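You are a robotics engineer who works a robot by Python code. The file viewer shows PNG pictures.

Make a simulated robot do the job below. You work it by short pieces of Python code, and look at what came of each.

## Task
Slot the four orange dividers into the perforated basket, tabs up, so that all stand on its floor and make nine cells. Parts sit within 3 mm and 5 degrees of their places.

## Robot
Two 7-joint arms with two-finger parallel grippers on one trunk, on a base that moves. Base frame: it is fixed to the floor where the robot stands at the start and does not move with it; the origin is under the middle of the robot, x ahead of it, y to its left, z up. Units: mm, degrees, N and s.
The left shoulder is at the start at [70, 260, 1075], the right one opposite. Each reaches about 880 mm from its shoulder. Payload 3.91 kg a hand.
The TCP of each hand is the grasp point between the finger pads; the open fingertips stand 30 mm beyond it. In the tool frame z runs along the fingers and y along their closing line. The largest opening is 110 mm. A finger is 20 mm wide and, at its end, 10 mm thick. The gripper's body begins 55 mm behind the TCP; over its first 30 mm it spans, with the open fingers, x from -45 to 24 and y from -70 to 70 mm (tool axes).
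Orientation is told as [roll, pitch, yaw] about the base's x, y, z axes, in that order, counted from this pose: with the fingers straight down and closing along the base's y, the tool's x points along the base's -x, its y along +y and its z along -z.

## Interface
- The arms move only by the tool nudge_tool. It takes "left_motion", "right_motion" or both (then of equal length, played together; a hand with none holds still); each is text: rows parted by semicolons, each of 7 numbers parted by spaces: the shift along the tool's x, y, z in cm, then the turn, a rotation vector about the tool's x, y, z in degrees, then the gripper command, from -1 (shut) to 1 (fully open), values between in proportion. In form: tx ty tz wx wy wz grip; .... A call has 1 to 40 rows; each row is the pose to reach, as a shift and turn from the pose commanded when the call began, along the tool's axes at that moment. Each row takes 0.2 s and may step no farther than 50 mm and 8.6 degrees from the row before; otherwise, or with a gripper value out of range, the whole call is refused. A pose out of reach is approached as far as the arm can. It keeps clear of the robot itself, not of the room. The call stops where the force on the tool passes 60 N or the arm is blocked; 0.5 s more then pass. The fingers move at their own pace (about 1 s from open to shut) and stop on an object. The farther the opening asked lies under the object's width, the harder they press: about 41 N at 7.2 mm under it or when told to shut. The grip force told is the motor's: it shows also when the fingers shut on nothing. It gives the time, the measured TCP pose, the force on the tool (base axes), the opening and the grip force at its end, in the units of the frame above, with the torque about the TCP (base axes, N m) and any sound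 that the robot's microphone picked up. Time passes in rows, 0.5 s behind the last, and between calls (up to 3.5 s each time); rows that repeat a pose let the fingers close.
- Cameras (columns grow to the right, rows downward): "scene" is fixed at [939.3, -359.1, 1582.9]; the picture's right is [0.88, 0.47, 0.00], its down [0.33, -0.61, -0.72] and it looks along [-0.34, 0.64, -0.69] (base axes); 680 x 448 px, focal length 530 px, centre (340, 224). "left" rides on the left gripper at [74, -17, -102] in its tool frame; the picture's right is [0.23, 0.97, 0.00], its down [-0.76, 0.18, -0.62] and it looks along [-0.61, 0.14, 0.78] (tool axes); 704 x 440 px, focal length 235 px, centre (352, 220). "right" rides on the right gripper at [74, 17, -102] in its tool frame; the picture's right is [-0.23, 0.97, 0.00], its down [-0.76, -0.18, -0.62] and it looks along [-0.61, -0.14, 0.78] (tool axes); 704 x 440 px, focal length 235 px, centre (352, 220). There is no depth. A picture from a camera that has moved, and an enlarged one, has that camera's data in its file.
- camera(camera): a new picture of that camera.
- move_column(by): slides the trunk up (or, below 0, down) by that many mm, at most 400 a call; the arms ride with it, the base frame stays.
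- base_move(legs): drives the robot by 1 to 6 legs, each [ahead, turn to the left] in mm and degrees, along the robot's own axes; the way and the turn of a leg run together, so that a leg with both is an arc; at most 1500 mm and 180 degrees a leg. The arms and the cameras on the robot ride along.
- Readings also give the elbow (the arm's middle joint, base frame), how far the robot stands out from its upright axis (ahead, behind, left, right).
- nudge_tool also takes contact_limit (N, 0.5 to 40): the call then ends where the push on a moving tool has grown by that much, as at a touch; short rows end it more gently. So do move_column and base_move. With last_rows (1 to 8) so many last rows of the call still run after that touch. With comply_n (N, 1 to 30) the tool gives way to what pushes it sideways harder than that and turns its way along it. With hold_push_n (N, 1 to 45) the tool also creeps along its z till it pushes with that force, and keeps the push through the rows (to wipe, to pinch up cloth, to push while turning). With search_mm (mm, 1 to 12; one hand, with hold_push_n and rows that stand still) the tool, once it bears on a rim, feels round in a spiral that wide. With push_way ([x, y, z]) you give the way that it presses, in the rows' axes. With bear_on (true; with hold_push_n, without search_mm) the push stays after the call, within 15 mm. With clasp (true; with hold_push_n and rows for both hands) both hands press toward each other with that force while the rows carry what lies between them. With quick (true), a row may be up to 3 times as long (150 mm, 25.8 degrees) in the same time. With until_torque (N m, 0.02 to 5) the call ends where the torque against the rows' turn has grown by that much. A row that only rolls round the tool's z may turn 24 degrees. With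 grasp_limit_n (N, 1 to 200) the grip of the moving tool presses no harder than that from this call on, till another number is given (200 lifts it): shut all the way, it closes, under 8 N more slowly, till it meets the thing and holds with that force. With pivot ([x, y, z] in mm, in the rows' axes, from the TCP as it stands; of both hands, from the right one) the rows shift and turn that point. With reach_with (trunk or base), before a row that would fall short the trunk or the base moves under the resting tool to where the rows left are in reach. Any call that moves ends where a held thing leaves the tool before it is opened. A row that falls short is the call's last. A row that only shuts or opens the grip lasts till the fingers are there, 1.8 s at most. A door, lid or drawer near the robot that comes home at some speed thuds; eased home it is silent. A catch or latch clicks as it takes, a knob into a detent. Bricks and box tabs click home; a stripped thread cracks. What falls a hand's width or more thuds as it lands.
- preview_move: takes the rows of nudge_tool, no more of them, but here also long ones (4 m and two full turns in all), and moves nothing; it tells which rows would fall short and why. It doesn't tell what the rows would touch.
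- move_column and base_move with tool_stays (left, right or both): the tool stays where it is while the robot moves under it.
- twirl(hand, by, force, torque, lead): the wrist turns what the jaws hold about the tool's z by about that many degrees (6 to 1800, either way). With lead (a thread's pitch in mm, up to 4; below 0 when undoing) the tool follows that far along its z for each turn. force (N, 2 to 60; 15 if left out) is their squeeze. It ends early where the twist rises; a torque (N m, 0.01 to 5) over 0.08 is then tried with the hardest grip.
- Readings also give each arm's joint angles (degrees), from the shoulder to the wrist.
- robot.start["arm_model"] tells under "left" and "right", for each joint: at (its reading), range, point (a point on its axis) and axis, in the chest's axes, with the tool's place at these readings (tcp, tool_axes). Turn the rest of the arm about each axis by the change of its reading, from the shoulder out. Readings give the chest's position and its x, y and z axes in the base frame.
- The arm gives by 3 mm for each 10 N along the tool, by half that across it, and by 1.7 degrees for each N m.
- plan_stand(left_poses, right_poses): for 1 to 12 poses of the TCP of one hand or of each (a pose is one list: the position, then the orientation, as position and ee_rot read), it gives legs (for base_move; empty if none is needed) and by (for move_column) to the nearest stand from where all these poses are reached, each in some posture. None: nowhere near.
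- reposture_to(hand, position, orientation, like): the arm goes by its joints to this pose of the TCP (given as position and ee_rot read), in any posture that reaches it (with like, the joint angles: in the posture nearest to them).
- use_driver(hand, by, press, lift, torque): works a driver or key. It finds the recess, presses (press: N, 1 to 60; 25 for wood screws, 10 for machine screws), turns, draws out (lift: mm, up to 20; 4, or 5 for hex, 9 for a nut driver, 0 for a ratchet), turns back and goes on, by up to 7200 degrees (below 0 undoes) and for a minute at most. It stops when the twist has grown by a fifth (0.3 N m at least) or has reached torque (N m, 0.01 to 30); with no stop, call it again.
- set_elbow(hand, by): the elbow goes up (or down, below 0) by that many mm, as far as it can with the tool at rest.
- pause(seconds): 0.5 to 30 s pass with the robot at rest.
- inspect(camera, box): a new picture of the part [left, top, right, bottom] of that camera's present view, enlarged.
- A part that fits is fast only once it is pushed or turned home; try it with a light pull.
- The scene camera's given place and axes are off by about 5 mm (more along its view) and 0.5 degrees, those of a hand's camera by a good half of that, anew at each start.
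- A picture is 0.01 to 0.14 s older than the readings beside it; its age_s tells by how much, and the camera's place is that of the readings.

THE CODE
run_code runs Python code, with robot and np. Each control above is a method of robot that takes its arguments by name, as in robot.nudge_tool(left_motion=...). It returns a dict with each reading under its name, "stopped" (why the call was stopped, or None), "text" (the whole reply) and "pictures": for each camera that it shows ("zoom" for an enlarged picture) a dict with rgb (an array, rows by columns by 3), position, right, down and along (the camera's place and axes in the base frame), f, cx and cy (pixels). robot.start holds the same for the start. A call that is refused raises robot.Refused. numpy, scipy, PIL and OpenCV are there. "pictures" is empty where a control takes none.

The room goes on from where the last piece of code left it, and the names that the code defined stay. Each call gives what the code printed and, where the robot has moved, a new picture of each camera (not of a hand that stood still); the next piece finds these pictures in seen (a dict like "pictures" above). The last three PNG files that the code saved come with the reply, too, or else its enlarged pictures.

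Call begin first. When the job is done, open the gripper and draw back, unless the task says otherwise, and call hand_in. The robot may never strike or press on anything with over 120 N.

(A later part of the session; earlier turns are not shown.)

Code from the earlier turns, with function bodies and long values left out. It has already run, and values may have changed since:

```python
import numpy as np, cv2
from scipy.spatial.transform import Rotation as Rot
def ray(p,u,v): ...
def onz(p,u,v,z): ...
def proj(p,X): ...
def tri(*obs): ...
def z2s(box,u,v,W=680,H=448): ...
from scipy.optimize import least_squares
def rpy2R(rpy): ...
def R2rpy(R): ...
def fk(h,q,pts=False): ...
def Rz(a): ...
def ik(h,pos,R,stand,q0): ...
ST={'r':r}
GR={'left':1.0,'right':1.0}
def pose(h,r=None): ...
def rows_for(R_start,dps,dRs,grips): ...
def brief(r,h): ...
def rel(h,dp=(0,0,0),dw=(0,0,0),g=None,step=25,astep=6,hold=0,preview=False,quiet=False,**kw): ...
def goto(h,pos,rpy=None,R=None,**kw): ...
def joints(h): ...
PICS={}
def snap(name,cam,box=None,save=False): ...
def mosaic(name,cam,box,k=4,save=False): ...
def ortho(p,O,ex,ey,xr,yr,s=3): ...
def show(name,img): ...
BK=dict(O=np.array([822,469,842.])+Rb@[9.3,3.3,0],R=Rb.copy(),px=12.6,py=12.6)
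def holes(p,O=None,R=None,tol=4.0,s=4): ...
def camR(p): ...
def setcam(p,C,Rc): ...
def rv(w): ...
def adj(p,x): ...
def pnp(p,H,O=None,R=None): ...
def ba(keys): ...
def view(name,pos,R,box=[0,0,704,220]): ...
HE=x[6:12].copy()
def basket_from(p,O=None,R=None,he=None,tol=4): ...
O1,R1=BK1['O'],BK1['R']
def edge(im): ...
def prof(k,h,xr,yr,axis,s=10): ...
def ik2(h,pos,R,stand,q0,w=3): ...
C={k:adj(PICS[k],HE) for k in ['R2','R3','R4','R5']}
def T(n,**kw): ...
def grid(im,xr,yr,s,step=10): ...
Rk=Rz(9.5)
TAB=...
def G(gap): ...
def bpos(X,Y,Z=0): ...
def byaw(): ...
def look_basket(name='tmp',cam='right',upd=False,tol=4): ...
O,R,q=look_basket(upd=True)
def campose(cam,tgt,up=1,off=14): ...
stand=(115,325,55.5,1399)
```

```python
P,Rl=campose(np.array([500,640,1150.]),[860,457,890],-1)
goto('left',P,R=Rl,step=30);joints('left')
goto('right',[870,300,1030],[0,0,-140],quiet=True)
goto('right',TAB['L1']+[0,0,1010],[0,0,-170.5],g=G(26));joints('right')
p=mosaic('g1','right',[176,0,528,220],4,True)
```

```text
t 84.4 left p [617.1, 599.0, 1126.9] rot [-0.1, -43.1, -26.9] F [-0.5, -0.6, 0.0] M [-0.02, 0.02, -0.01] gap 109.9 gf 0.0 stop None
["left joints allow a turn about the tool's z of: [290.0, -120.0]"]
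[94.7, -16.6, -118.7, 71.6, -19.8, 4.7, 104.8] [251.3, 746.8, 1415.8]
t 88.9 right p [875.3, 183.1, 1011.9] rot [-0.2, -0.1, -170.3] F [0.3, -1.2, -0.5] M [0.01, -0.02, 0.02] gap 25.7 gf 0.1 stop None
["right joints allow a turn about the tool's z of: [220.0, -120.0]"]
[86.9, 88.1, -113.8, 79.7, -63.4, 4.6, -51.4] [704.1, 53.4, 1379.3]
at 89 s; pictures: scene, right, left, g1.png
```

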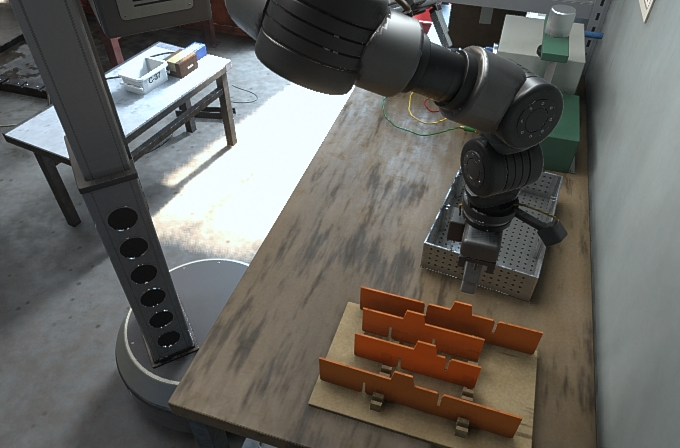

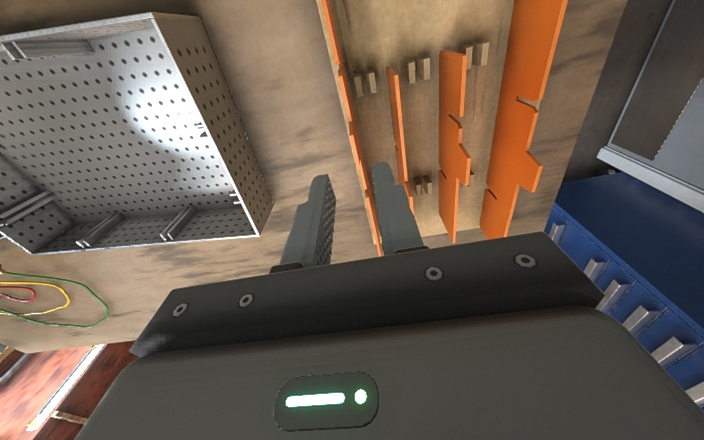

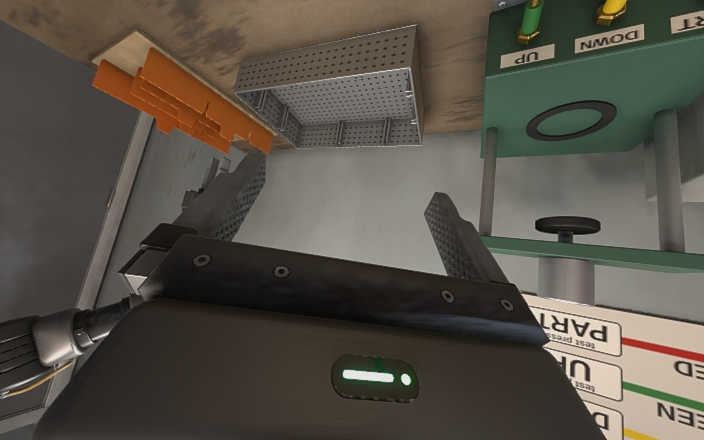

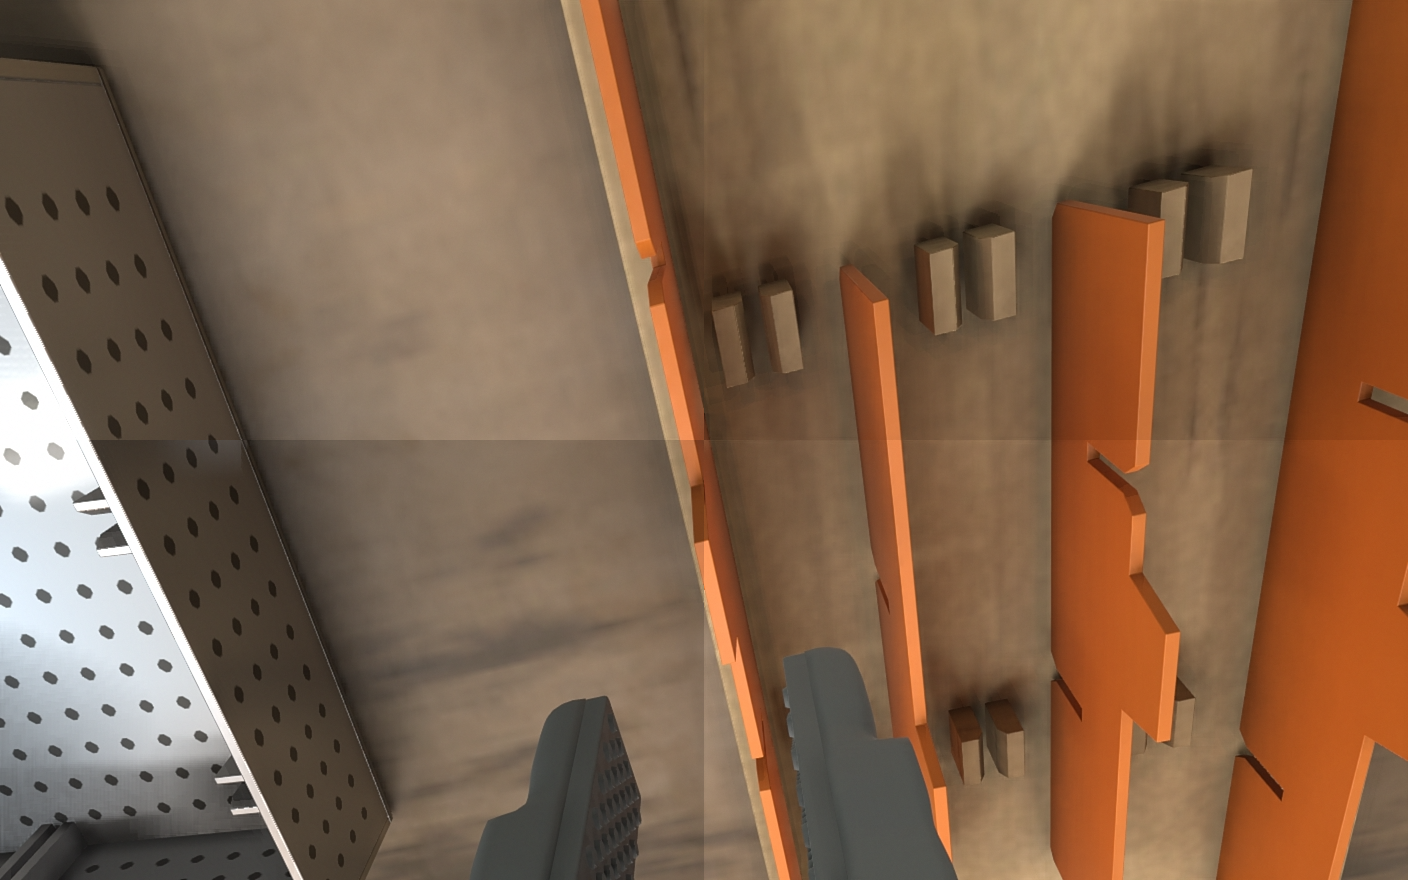

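```python
DIV=dict(L1=dict(a=-164.2,b=124.3,s=[(-54.9,'t'),(54.9,'t')]),
         L2=dict(a=-124.3,b=164.2,s=[(-54.9,'b'),(54.9,'t')]),
         S1=dict(a=-81.0,b=107.3,s=[(-34.95,'b'),(34.95,'b')]),
         S2=dict(a=-107.3,b=81.0,s=[(-34.95,'b'),(34.95,'t')]))
TH=3.0;HT=59.7;TT=81.8
def poly(n):
    d=DIV[n];a,b=d['a'],d['b'];P=[(a,3.5),(a+2.7,0)]
    for s,k in d['s']:
        if k=='b': P+=[(s-5,0),(s-2,5.5),(s-2,30.3),(s+2,30.3),(s+2,5.5),(s+5,0)]
    P+=[(b-2.7,0),(b,3.5),(b,HT)]
    def ts(s): return [(s+5,HT),(s+2,HT-5.5),(s+2,29.4),(s-2,29.4),(s-2,HT-5.5),(s-5,HT)]
    if d['s'][1][1]=='t': P+=ts(d['s'][1][0])
    P+=[(16.8,HT),(12.8,TT),(-12.8,TT),(-16.8,HT)]
    if d['s'][0][1]=='t': P+=ts(d['s'][0][0])
    P+=[(a,HT)]
    return np.array(P)
def vis_edges(n,O,R,cam):
    P=poly(n);c=R.T@(cam['position']-O);sg=1 if c[1]>0 else -1;E=[]
    for i in range(len(P)):
        p,q=P[i],P[(i+1)%len(P)];d=q-p;nr=np.array([d[1],-d[0]])
        E.append(([p[0],sg*TH/2,p[1]],[q[0],sg*TH/2,q[1]]))
        if nr@(c[[0,2]]-p)>0:
            E.append(([p[0],-sg*TH/2,p[1]],[q[0],-sg*TH/2,q[1]]))
            E.append(([p[0],-TH/2,p[1]],[p[0],TH/2,p[1]]));E.append(([q[0],-TH/2,q[1]],[q[0],TH/2,q[1]]))
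    return np.array(E)
def overlay(cam,items,col=(0,255,255),im=None):
    im=(cam['rgb'] if im is None else im).copy()
    for n,O,R in items:
        for e in vis_edges(n,O,R,cam):
            X=O+np.linspace(e[0],e[1],8)@R.T
            X=X[(X-cam['position'])@cam['along']>15]
            if len(X)<2: continue
            cv2.polylines(im,[np.round((proj(cam,X)-.5)*8).astype(np.int32)],False,col,1,cv2.LINE_AA,3)
    return im
def orange(im):
    im=im.astype(np.float32);return np.clip(((im[...,0]-im[...,2])/(im[...,0]+10)-0.5)/0.12,0,1)
def fit_div(n,O,R,cams,prior=(3,3,3,1,1,1),rads=(1.5,1.0,0.6,0.5),verbose=True,wmin=-1):
    O0,Rr0=np.array(O,float),R.copy();x=np.zeros(6);piv=np.array([0,0,70.])
    def PO(x): 
        Rn=Rr0@rv(x[3:]);return O0+Rr0@(x[:3]+piv)-Rn@piv,Rn
    ims=[]
    for c in cams:
        f=cv2.GaussianBlur(c['rgb'].astype(np.float32),(0,0),0.8);ims.append(np.dstack([np.log(f+25),orange(f)]))
    for rad in rads:
        O,R=PO(x);obs=[]
        for c,im in zip(cams,ims):
            pts=[];dirs=[]
            for e in vis_edges(n,O,R,c):
                Ln=np.linalg.norm(e[1]-e[0]);m=int(np.clip(Ln/1.5,1,60))
                for t in (np.arange(m)+.5)/m: pts.append(e[0]+t*(e[1]-e[0]));dirs.append((e[1]-e[0])/Ln)
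            pts=np.array(pts);dirs=np.array(dirs);X=O+pts@R.T;dep=(X-c['position'])@c['along']
            ok=(dep>20)&(pts[:,2]>wmin);pts,dirs,X,dep=pts[ok],dirs[ok],X[ok],dep[ok]
            uv=proj(c,X);tg=proj(c,X+0.1*dirs@R.T)-uv;tg/=np.linalg.norm(tg,axis=1)[:,None];nr=np.c_[-tg[:,1],tg[:,0]]
            sc=c['f']/dep;ts=np.linspace(-1,1,41);rp=np.maximum(rad*sc,2.0)
            Q=uv[:,None]+nr[:,None]*(ts[None,:,None]*rp[:,None,None])-.5
            def smp(Q): return cv2.remap(im,Q[...,0].astype(np.float32),Q[...,1].astype(np.float32),cv2.INTER_LINEAR,borderMode=cv2.BORDER_REPLICATE)
            A=smp(Q+nr[:,None]*1.0);B=smp(Q-nr[:,None]*1.0)
            g=np.linalg.norm(A[...,:3]-B[...,:3],axis=2)
            j=g.argmax(1);ii=np.arange(len(j));H,W=im.shape[:2]
            Qb=Q[ii,j][:,None];oa=np.maximum(smp(Qb+nr[:,None]*2.5)[:,0,3],smp(Qb-nr[:,None]*2.5)[:,0,3])
            ok=(j>0)&(j<40)&(g[ii,j]>0.08)&(oa>0.5)&(uv[:,0]>6)&(uv[:,0]<W-6)&(uv[:,1]>6)&(uv[:,1]<H-6)
            obs.append((c,pts[ok],(Q[ii,j]+.5)[ok],nr[ok],sc[ok]))
        def f(x):
            O,R=PO(x);res=[]
            for c,pts,q,nr,sc in obs:
                e=((proj(c,O+pts@R.T)-q)*nr).sum(1)/sc/(0.25*rad);res.append(np.sign(e)*np.sqrt(np.log1p(e*e))*0.5)
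            return np.r_[np.concatenate(res),x/np.array(prior)]
        s=least_squares(f,x);x=s.x
    O,R=PO(x)
    if verbose:
        st=[(len(pts),round(float(np.median(abs(((proj(c,O+pts@R.T)-q)*nr).sum(1)/sc))),2)) for c,pts,q,nr,sc in obs]
        print(n,'fit d',x,'sd',np.sqrt(np.diag(np.linalg.inv(s.jac.T@s.jac))),st)
    return O,R
def eul(R): return Rot.from_matrix(R).as_euler('xyz',degrees=True)
ZB=849.6
RK={n:(TAB[n]+[0,0,ZB],Rk.copy()) for n in TAB}
C['g1']=adj(PICS['g1'],HE)
for n in RK:
    for ks in (['R3'],['R4'],['R5'],['g1']):
        O,R=fit_div(n,*RK[n],[C[k] for k in ks],prior=(3,3,0.05,0.02,0.02,1),rads=(2.5,1.5,1,.6),verbose=False);print(n,ks,O@Rk,eul(R))
show('o',overlay(C['g1'],[(n,*RK[n]) for n in RK]))
```

```text
L1 ['R3'] [893.41  34.04 849.59] [-0.03  0.    9.49]
L1 ['R4'] [892.32  35.09 849.61] [0.  0.  9.5]
L1 ['R5'] [892.8   34.22 849.6 ] [ 0.   -0.    9.59]
L1 ['g1'] [892.19  33.55 849.59] [ 0.  -0.   9.5]
S1 ['R3'] [827.07  -6.54 849.63] [-0.03  0.    9.56]
S1 ['R4'] [826.39  -5.61 849.61] [-0.01  0.    9.57]
S1 ['R5'] [826.5   -6.27 849.59] [ 0.03 -0.    9.55]
S1 ['g1'] [826.3   -6.87 849.59] [-0.02  0.    9.59]
S2 ['R3'] [854.17 -55.38 849.61] [-0.03  0.01  9.48]
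S2 ['R4'] [853.01 -54.47 849.6 ] [ 0.02 -0.    9.45]
S2 ['R5'] [853.64 -55.04 849.62] [0.03 0.   9.53]
S2 ['g1'] [853.83 -55.33 849.61] [-0.04 -0.01  9.58]
L2 ['R3'] [ 833.75 -114.19  849.61] [-0.02  0.01  9.07]
L2 ['R4'] [ 832.63 -113.25  849.59] [-0.02 -0.    8.95]
L2 ['R5'] [ 833.22 -113.5   849.58] [ 0.01 -0.    9.  ]
L2 ['g1'] [ 833.06 -113.82  849.58] [-0.01 -0.    9.03]
at 89 s; pictures: o.png
```

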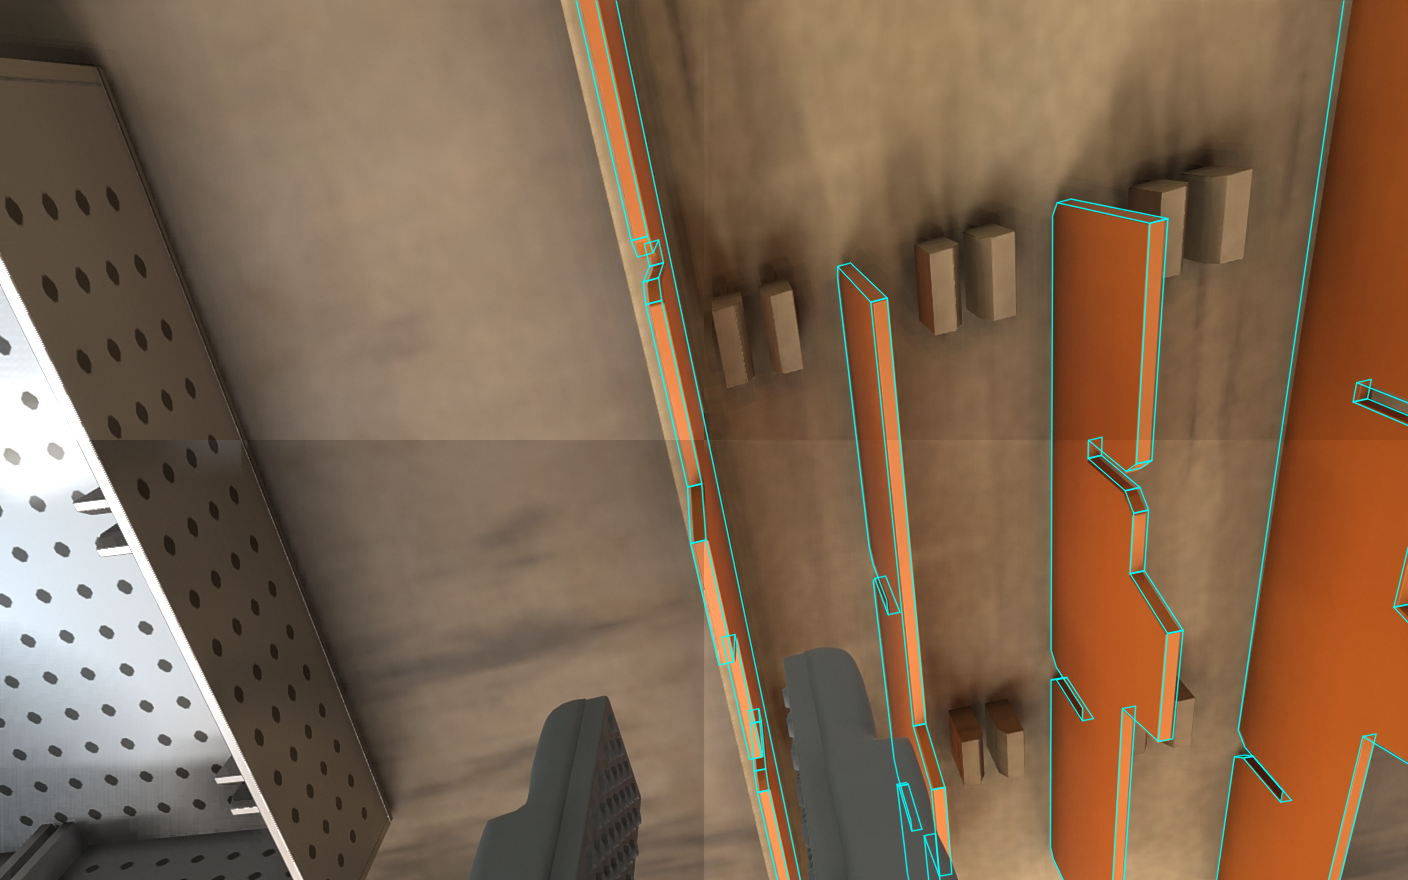

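```python
for n in RK:
    RK[n]=fit_div(n,*RK[n],[C[k] for k in ['R3','R4','R5','g1']],prior=(3,3,0.05,0.02,0.02,1),rads=(2.5,1.5,1,.6),verbose=False)
for k in ['R3','R4','g1']:
    p,R=PICS[k]['tcp'];print(R.T@(PICS[k]['position']-p))
GZ=75.5   # TCP height over the divider's bottom edge
def want_grasp(O,R,flip=False):
    Rt=R@np.diag([1,-1,-1.]) if not flip else R@np.diag([-1,1,-1.])
    return O+R@[0,0,GZ],Rt
def servo_pick(n,up,flip=False,move=True,save=True):
    c=adj(mosaic('g','right',[176,0,528,220],4),HE)
    O,R=fit_div(n,*RK[n],[c],prior=(3,3,0.7,0.2,0.2,1),rads=(2.5,1.5,1,.6))
    P,Rt=want_grasp(O,R,flip);p,Rc=pose('right')
    dp=P+[0,0,up]-p;dw=np.degrees(Rot.from_matrix(Rt@Rc.T).as_rotvec())
    print('to go',Rk.T@dp,'turn',Rk.T@dw)
    if save: show('o',overlay(c,[(n,O,R)]))
    if move: rel('right',dp,dw,step=12,contact_limit=3)
    return dp,dw
servo_pick('L1',42)
servo_pick('L1',0)
servo_pick('L1',0,move=False)
```

```text
[  74.07   16.98 -102.26]
[  72.88   15.41 -105.3 ]
[  72.25   18.12 -100.09]
L1 fit d [-0.9  -0.42 -1.25  0.01  0.01 -0.  ] sd [0.08 0.03 0.29 0.05 0.14 0.02] [(383, 0.09)]
to go [ -1.44  -2.48 -46.06] turn [-0.21 -0.1  -0.2 ]
t 91.2 right p [873.1, 177.2, 966.2] rot [0.4, 0.1, -170.7] F [-0.4, 0.6, -0.3] M [-0.01, 0.03, -0.01] gap 25.7 gf 0.0 stop None
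["right joints allow a turn about the tool's z of: [220.0, -120.0]"]
L1 fit d [-0.01 -0.42 -1.05  0.02  0.01  0.  ] sd [0.08 0.04 0.28 0.07 0.13 0.04] [(339, 0.13)]
to go [  2.6    2.98 -42.17] turn [0.39 0.11 0.21]
t 93.3 right p [875.4, 182.7, 922.2] rot [-0.2, -0.2, -170.8] F [0.0, 0.4, -0.3] M [-0.02, -0.02, 0.02] gap 25.7 gf 0.0 stop None
["right joints allow a turn about the tool's z of: [220.0, -130.0]"]
L1 fit d [ 0.61 -0.8  -0.43  0.07  0.07  0.08] sd [0.11 0.07 0.35 0.06 0.16 0.06] [(230, 0.1)]
to go [ 0.05 -2.45  2.45] turn [-0.15 -0.13  0.39]
at 93 s; pictures: scene, right, o.png
```

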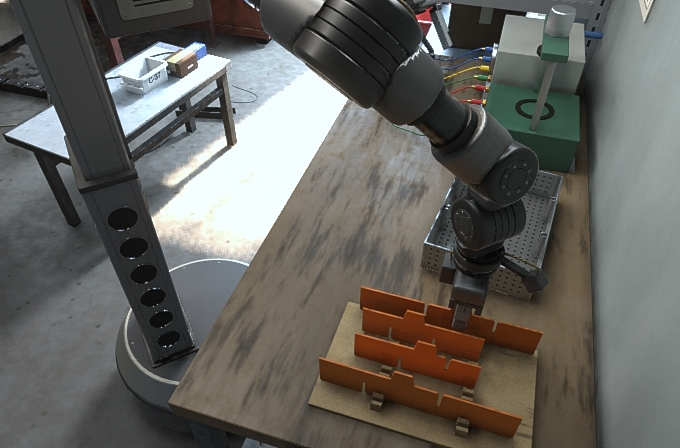

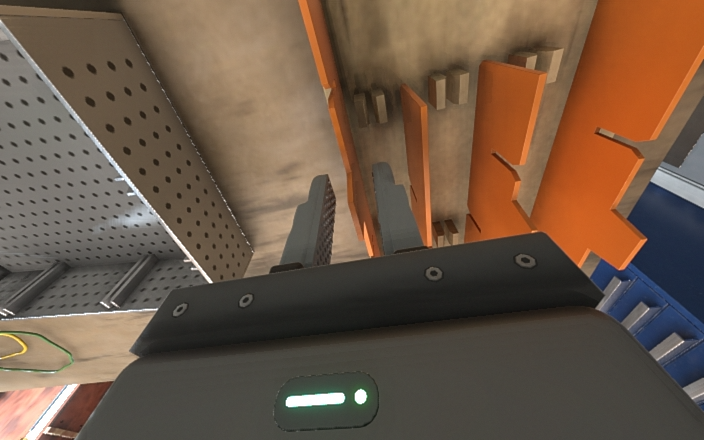

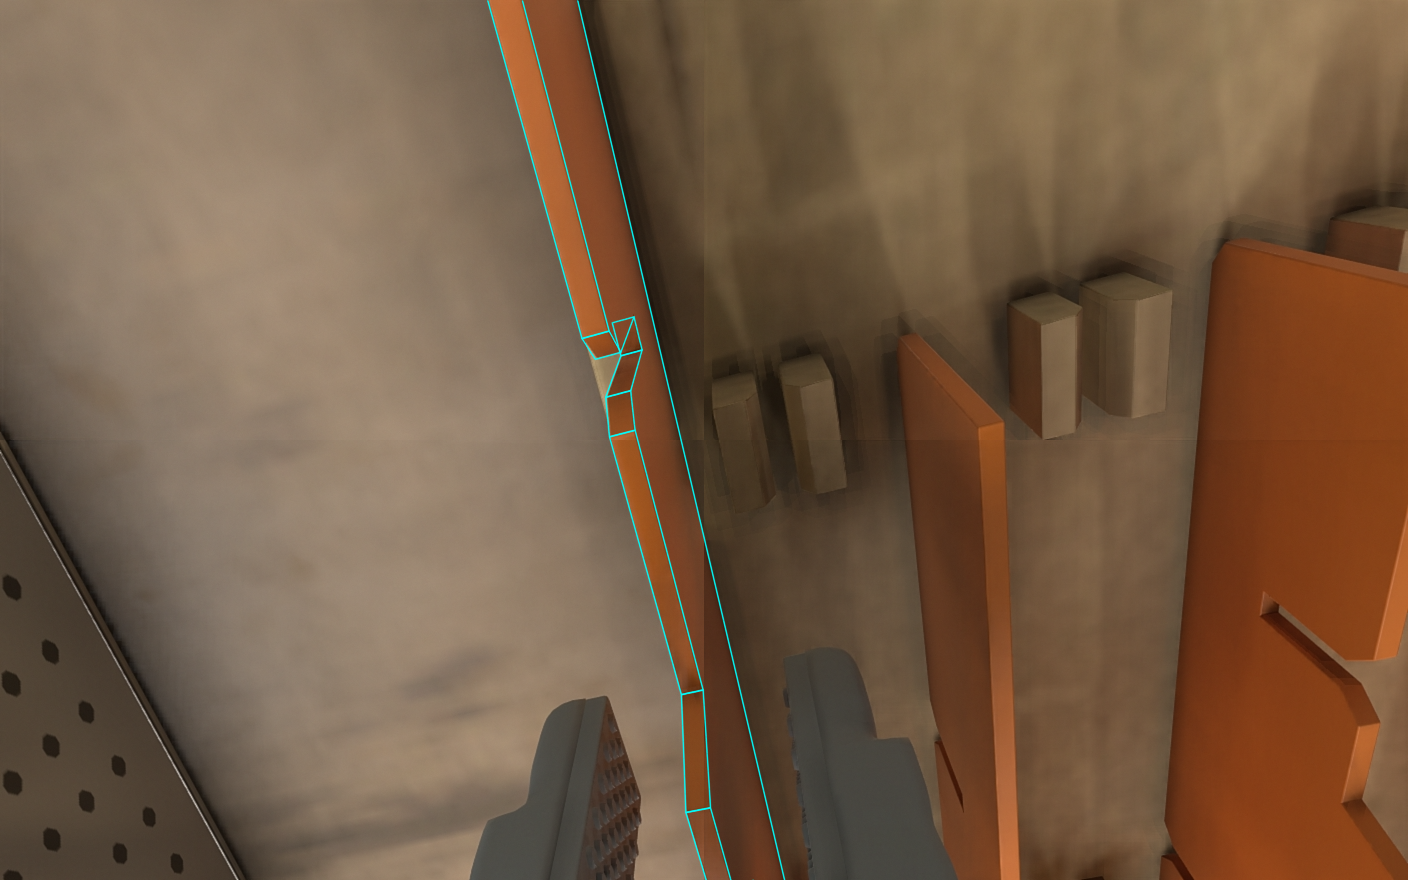

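```python
ks=[k for k,p in PICS.items() if p['cam']=='right' and 'tcp' in p]
offs=np.array([PICS[k]['tcp'][1].T@(PICS[k]['position']-PICS[k]['tcp'][0]) for k in ks]);print(len(ks),offs.mean(0),offs.std(0))
Ms=Rot.from_matrix([PICS[k]['tcp'][1].T@camR(PICS[k]) for k in ks]);MR=Ms.mean().as_matrix();print(np.round(MR.T,4).tolist(),np.degrees((Ms*Ms.mean().inv()).as_rotvec()).std(0))
MP=np.array([74,17.2,-102.])
def tcp_of(p):
    R=camR(p)@MR.T;return p['position']-R@MP,R
def servo_pick(n,up,flip=False,move=True,save=True):
    p0=mosaic('g','right',[176,0,528,220],4);c=adj(p0,HE)
    O,R=fit_div(n,*RK[n],[c],prior=(3,3,0.7,0.2,0.2,1),rads=(2.5,1.5,1,.6))
    P,Rt=want_grasp(O,R,flip);p,Rc=tcp_of(p0)
    dp=P+[0,0,up]-p;dw=np.degrees(Rot.from_matrix(Rt@Rc.T).as_rotvec())
    print('to go',Rk.T@dp,'turn',Rk.T@dw)
    if save: show('o',overlay(c,[(n,O,R)]))
    if move: rel('right',dp,dw,step=12,contact_limit=3)
    return dp,dw
servo_pick('L1',0)
servo_pick('L1',0,move=False)
```

```text
22 [  73.49   16.88 -102.06] [0.81 0.8  1.18]
[[-0.227, 0.9739, 0.0003], [-0.762, -0.1774, -0.6228], [-0.6065, -0.1416, 0.7824]] [0.07 0.08 0.07]
L1 fit d [ 0.6  -0.79 -0.44  0.06  0.07  0.07] sd [0.11 0.07 0.35 0.06 0.16 0.06] [(232, 0.1)]
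to go [-0.84 -1.43  2.49] turn [-0.16 -0.16  0.31]
t 94.0 right p [875.5, 179.1, 924.5] rot [-0.3, 0.4, -170.2] F [0.0, -0.1, -0.3] M [-0.01, 0.03, 0.04] gap 25.7 gf 0.1 stop None
["right joints allow a turn about the tool's z of: [220.0, -130.0]"]
L1 fit d [-0.69  0.31 -0.14  0.    0.04 -0.  ] sd [0.11 0.07 0.36 0.06 0.17 0.06] [(230, 0.11)]
to go [-0.2   0.59 -0.48] turn [-0.35  0.33 -0.21]
at 94 s; pictures: scene, o.png
```

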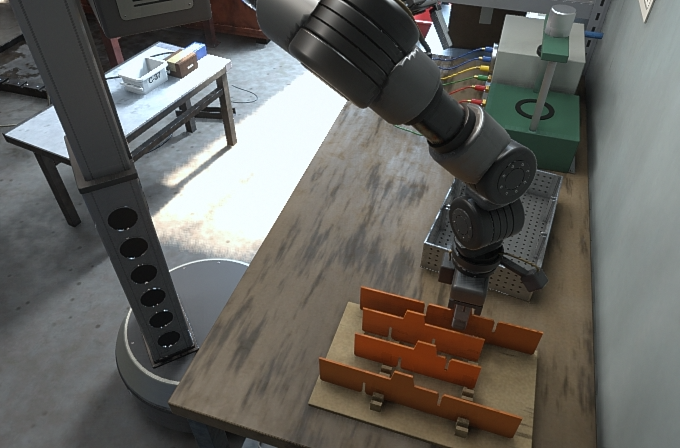

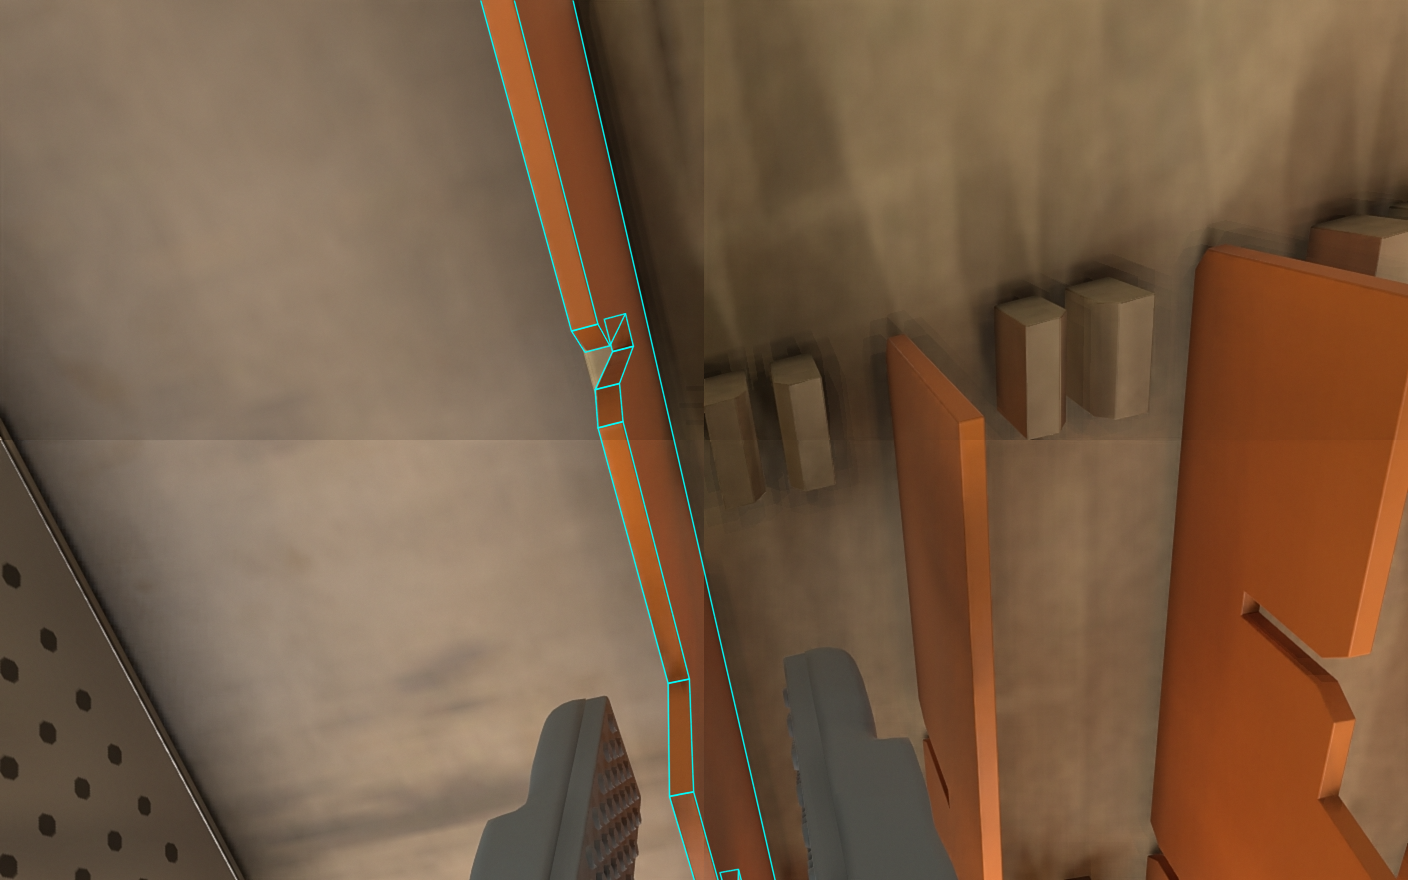

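```python
def close_slow():
    txt='; '.join('0 0 0 0 0 0 %.3f'%G(x) for x in [18,12,7,3,0,0,0])
    r=robot.nudge_tool(right_motion=txt,grasp_limit_n=200);ST['r']=r;GR['right']=-1;brief(r,'right')
close_slow()
rel('right',[0,0,12],step=4,contact_limit=6)
rel('right',[0,0,90],step=15)
IH={}
def inhand(n,flip=False,save=True):
    p0=mosaic('h','right',[176,0,528,220],4);c=adj(p0,HE);p,Rc=tcp_of(p0)
    R=Rc@(np.diag([1,-1,-1.]) if not flip else np.diag([-1,1,-1.]));O=p-R@[0,0,GZ]
    O,R=fit_div(n,O,R,[c],prior=(3,1,1,0.4,0.5,0.5),rads=(2,1.2,.8,.5))
    IH[n]=(Rc.T@(O-p),Rc.T@R)
    if save: show('o',overlay(c,[(n,O,R)]))
inhand('L1')
```

```text
t 96.8 right p [874.7, 181.5, 925.9] rot [0.1, 0.5, -170.3] F [0.6, 0.5, 0.8] M [-0.03, 0.01, 0.02] gap 2.4 gf 41.0 stop None
["right joints allow a turn about the tool's z of: [220.0, -130.0]"]
t 97.9 right p [874.7, 180.1, 937.5] rot [0.0, 0.5, -170.3] F [0.5, -0.6, -0.4] M [0.02, 0.0, 0.01] gap 2.4 gf 41.3 stop None
["right joints allow a turn about the tool's z of: [220.0, -130.0]"]
t 99.5 right p [873.3, 179.3, 1027.5] rot [0.1, 0.4, -170.3] F [-0.7, 0.3, -0.7] M [0.0, -0.02, 0.0] gap 2.4 gf 41.0 stop None
["right joints allow a turn about the tool's z of: [220.0, -120.0]"]
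L1 fit d [ 0.14 -0.08 -0.69  0.04  0.43  0.08] sd [0.12 0.07 0.44 0.06 0.24 0.07] [(205, 0.07)]
at 100 s; pictures: scene, right, o.png
```

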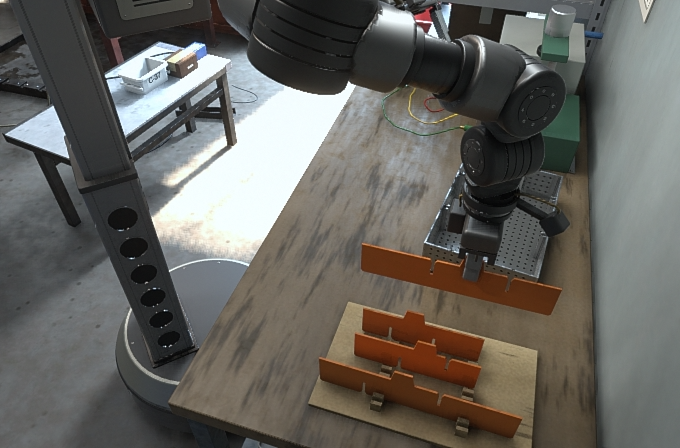

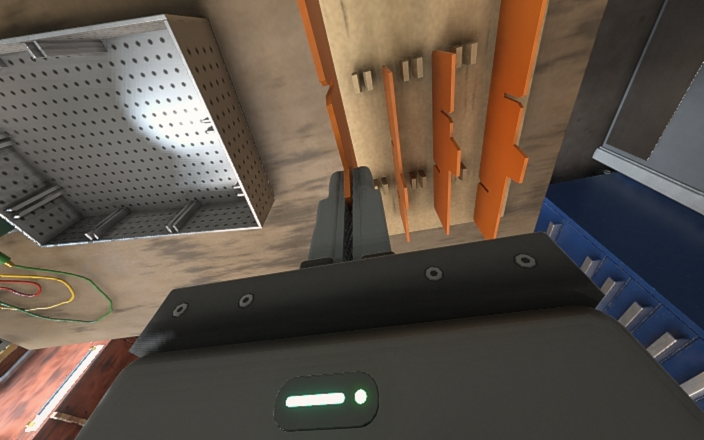

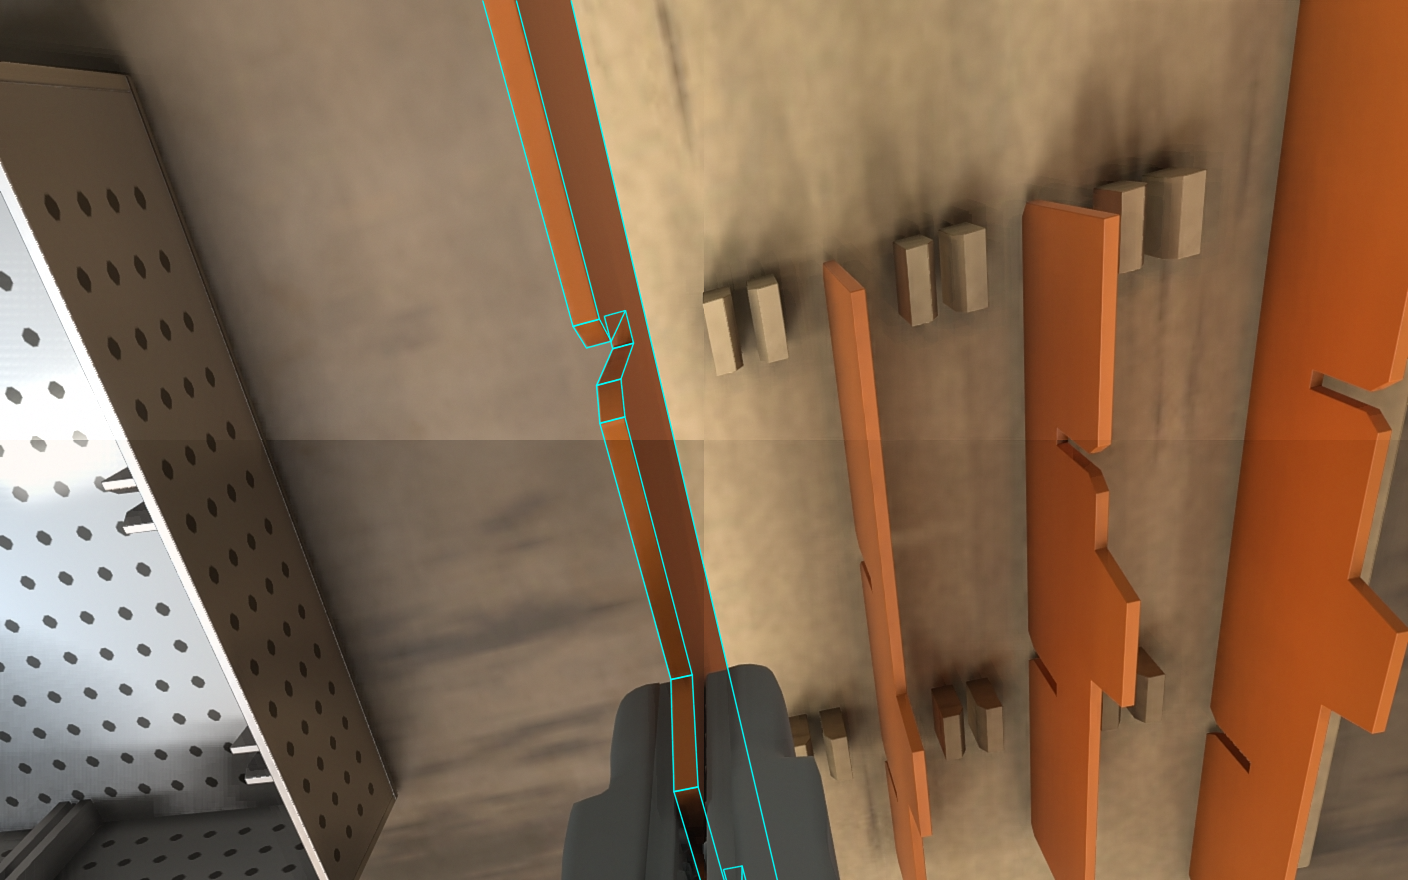

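```python
GX=[-50.65,19.25];GY=[-35.35,74.45];WX=[-99.85,94.4];WY=[-147.4,146.6]
def basket_lines():
    E=[]
    for e in (0,2.4):
        c=[(WX[0]-e,WY[0]-e),(WX[1]+e,WY[0]-e),(WX[1]+e,WY[1]+e),(WX[0]-e,WY[1]+e)]
        for i in range(4): E.append(([*c[i],62.5],[*c[(i+1)%4],62.5]))
    for x in GX:
        for y,s in zip(WY,(1,-1)):
            for d in (-5,5): E.append(([x+d,y,58.5],[x+d,y+s*10,58.5]))
    for y in GY:
        for x,s in zip(WX,(1,-1)):
            for d in (-5,5): E.append(([x,y+d,58.5],[x+s*10,y+d,58.5]))
    return np.array(E)
def ov_basket(c,im=None,col=(0,255,0)):
    im=(c['rgb'] if im is None else im).copy()
    for e in basket_lines():
        X=BK['O']+np.linspace(e[0],e[1],8)@BK['R'].T;X=X[(X-c['position'])@c['along']>15]
        if len(X)>1: cv2.polylines(im,[np.round((proj(c,X)-.5)*8).astype(np.int32)],False,col,1,cv2.LINE_AA,3)
    return im
goto('right',[865,200,1045],quiet=True)
pl=mosaic('l0','left',[230,10,440,160],4);ps=mosaic('s0','scene',[400,130,570,310],4)
show('ol',ov_basket(pl));show('os',ov_basket(ps))
```

```text
at 100 s; pictures: scene, right, ol.png, os.png
```

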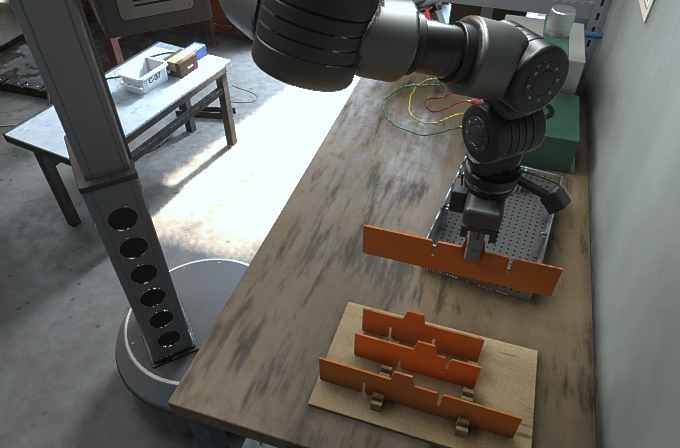

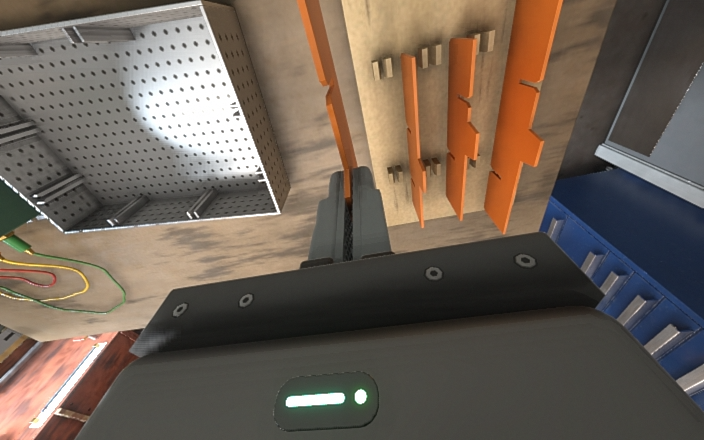

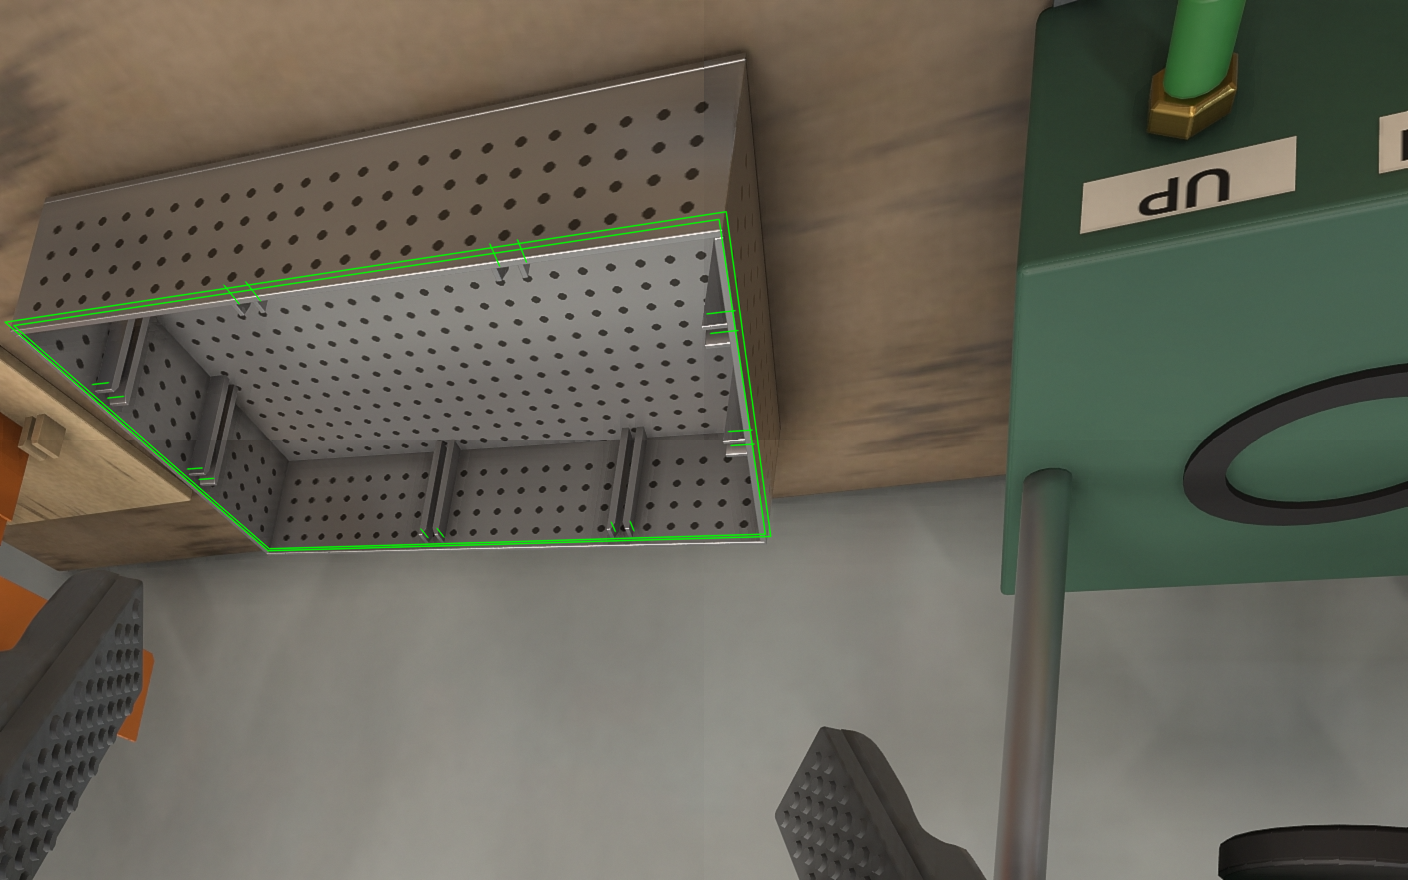

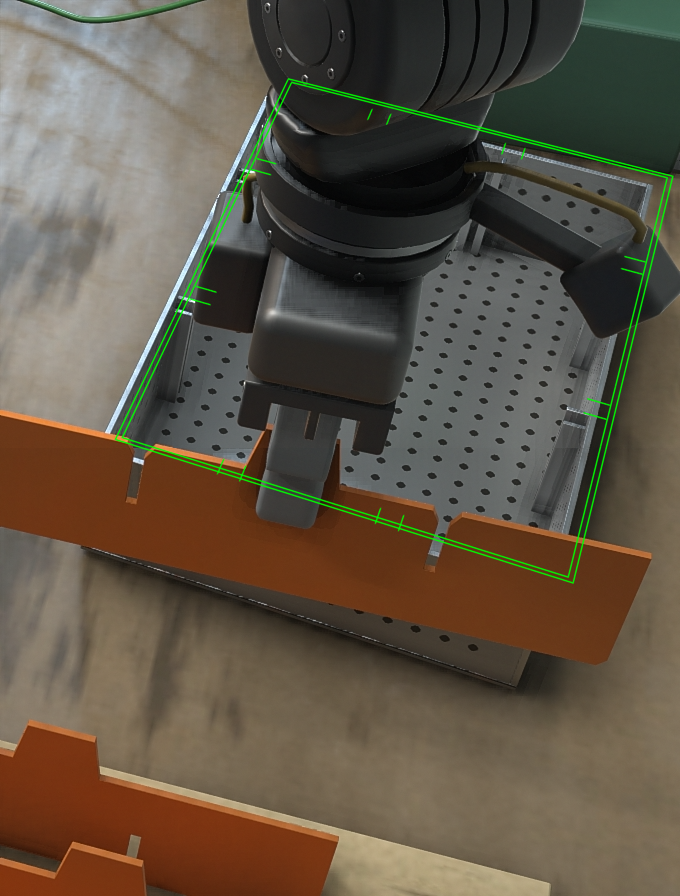

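```python
RC=np.array([[WX[0]-2.4,WY[0]-2.4,62.5],[WX[0]-2.4,WY[1]+2.4,62.5],[WX[1]+2.4,WY[1]+2.4,62.5],[WX[1]+2.4,WY[0]-2.4,62.5]])
def calib(p,pts,uv,sp=4,sa=0.6):
    X=BK['O']+np.array(pts)@BK['R'].T
    s=least_squares(lambda x:np.r_[(proj(adj(p,x),X)-uv).ravel()/1.5,x[:3]/sp,x[3:]/sa],np.zeros(6));print('corners',s.x,s.fun[:-6]*1.5)
    q=adj(p,s.x)
    for tol in (3,1.5):
        H=holes(q,tol=tol);q,x,e=pnp(q,H);print(len(H),x,e)
    return q
cl=calib(pl,RC,np.array([[14,331],[721,230],[766,542],[268,553]]))
CAL={'left':(cl['position'],camR(cl))}
PLACE=dict(L1=(19.25,19.55,90),S2=(-15.7,74.45,180),L2=(-50.65,19.55,-90),S1=(-15.7,-35.35,0))
def place_pose(n,h):
    X,Y,a=PLACE[n];return bpos(X,Y,h),BK['R']@Rz(a)
def tool_for(n,O,R):
    t,M=IH[n];Rt=R@M.T;return O-Rt@t,Rt
P,Rt=tool_for('L1',*place_pose('L1',110));print(P,R2rpy(Rt))
q=goto('right',P,R=Rt,preview=True,step=15,astep=4)
if 'short' not in q['text']:
    goto('right',P,R=Rt,step=15,astep=4);joints('right')
ps=mosaic('s0','scene',[400,120,570,310],4);show('os',ov_basket(ps));show('ol',ov_basket(setcam(mosaic('l0','left',[230,10,440,160],4),*CAL['left'])))
```

```text
corners [-0.88 -1.05 -7.55 -0.1   0.18 -0.1 ] [-1.03 -0.45  0.19 -0.29 -0.5   0.27  1.66  0.81]
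207 [ 0.83 -0.93  2.24  0.05 -0.04 -0.07] 0.13491688989273598
207 [ 0.02  0.04 -0.01  0.   -0.   -0.  ] 0.1331828177336689
[ 880.71  474.49 1031.98] [  0.04   0.43 -86.96]
every row is in reach
t 105.2 right p [880.8, 475.5, 1033.3] rot [0.2, 0.7, -87.2] F [0.2, -0.4, -1.2] M [0.0, -0.01, -0.01] gap 2.4 gf 40.8 stop None
["right joints allow a turn about the tool's z of: [300.0, -70.0]"]
[89.0, 51.2, -112.6, 61.3, -68.2, 10.7, -114.9] [745.0, 292.1, 1375.8]
at 105 s; pictures: scene, right, os.png, ol.png
```

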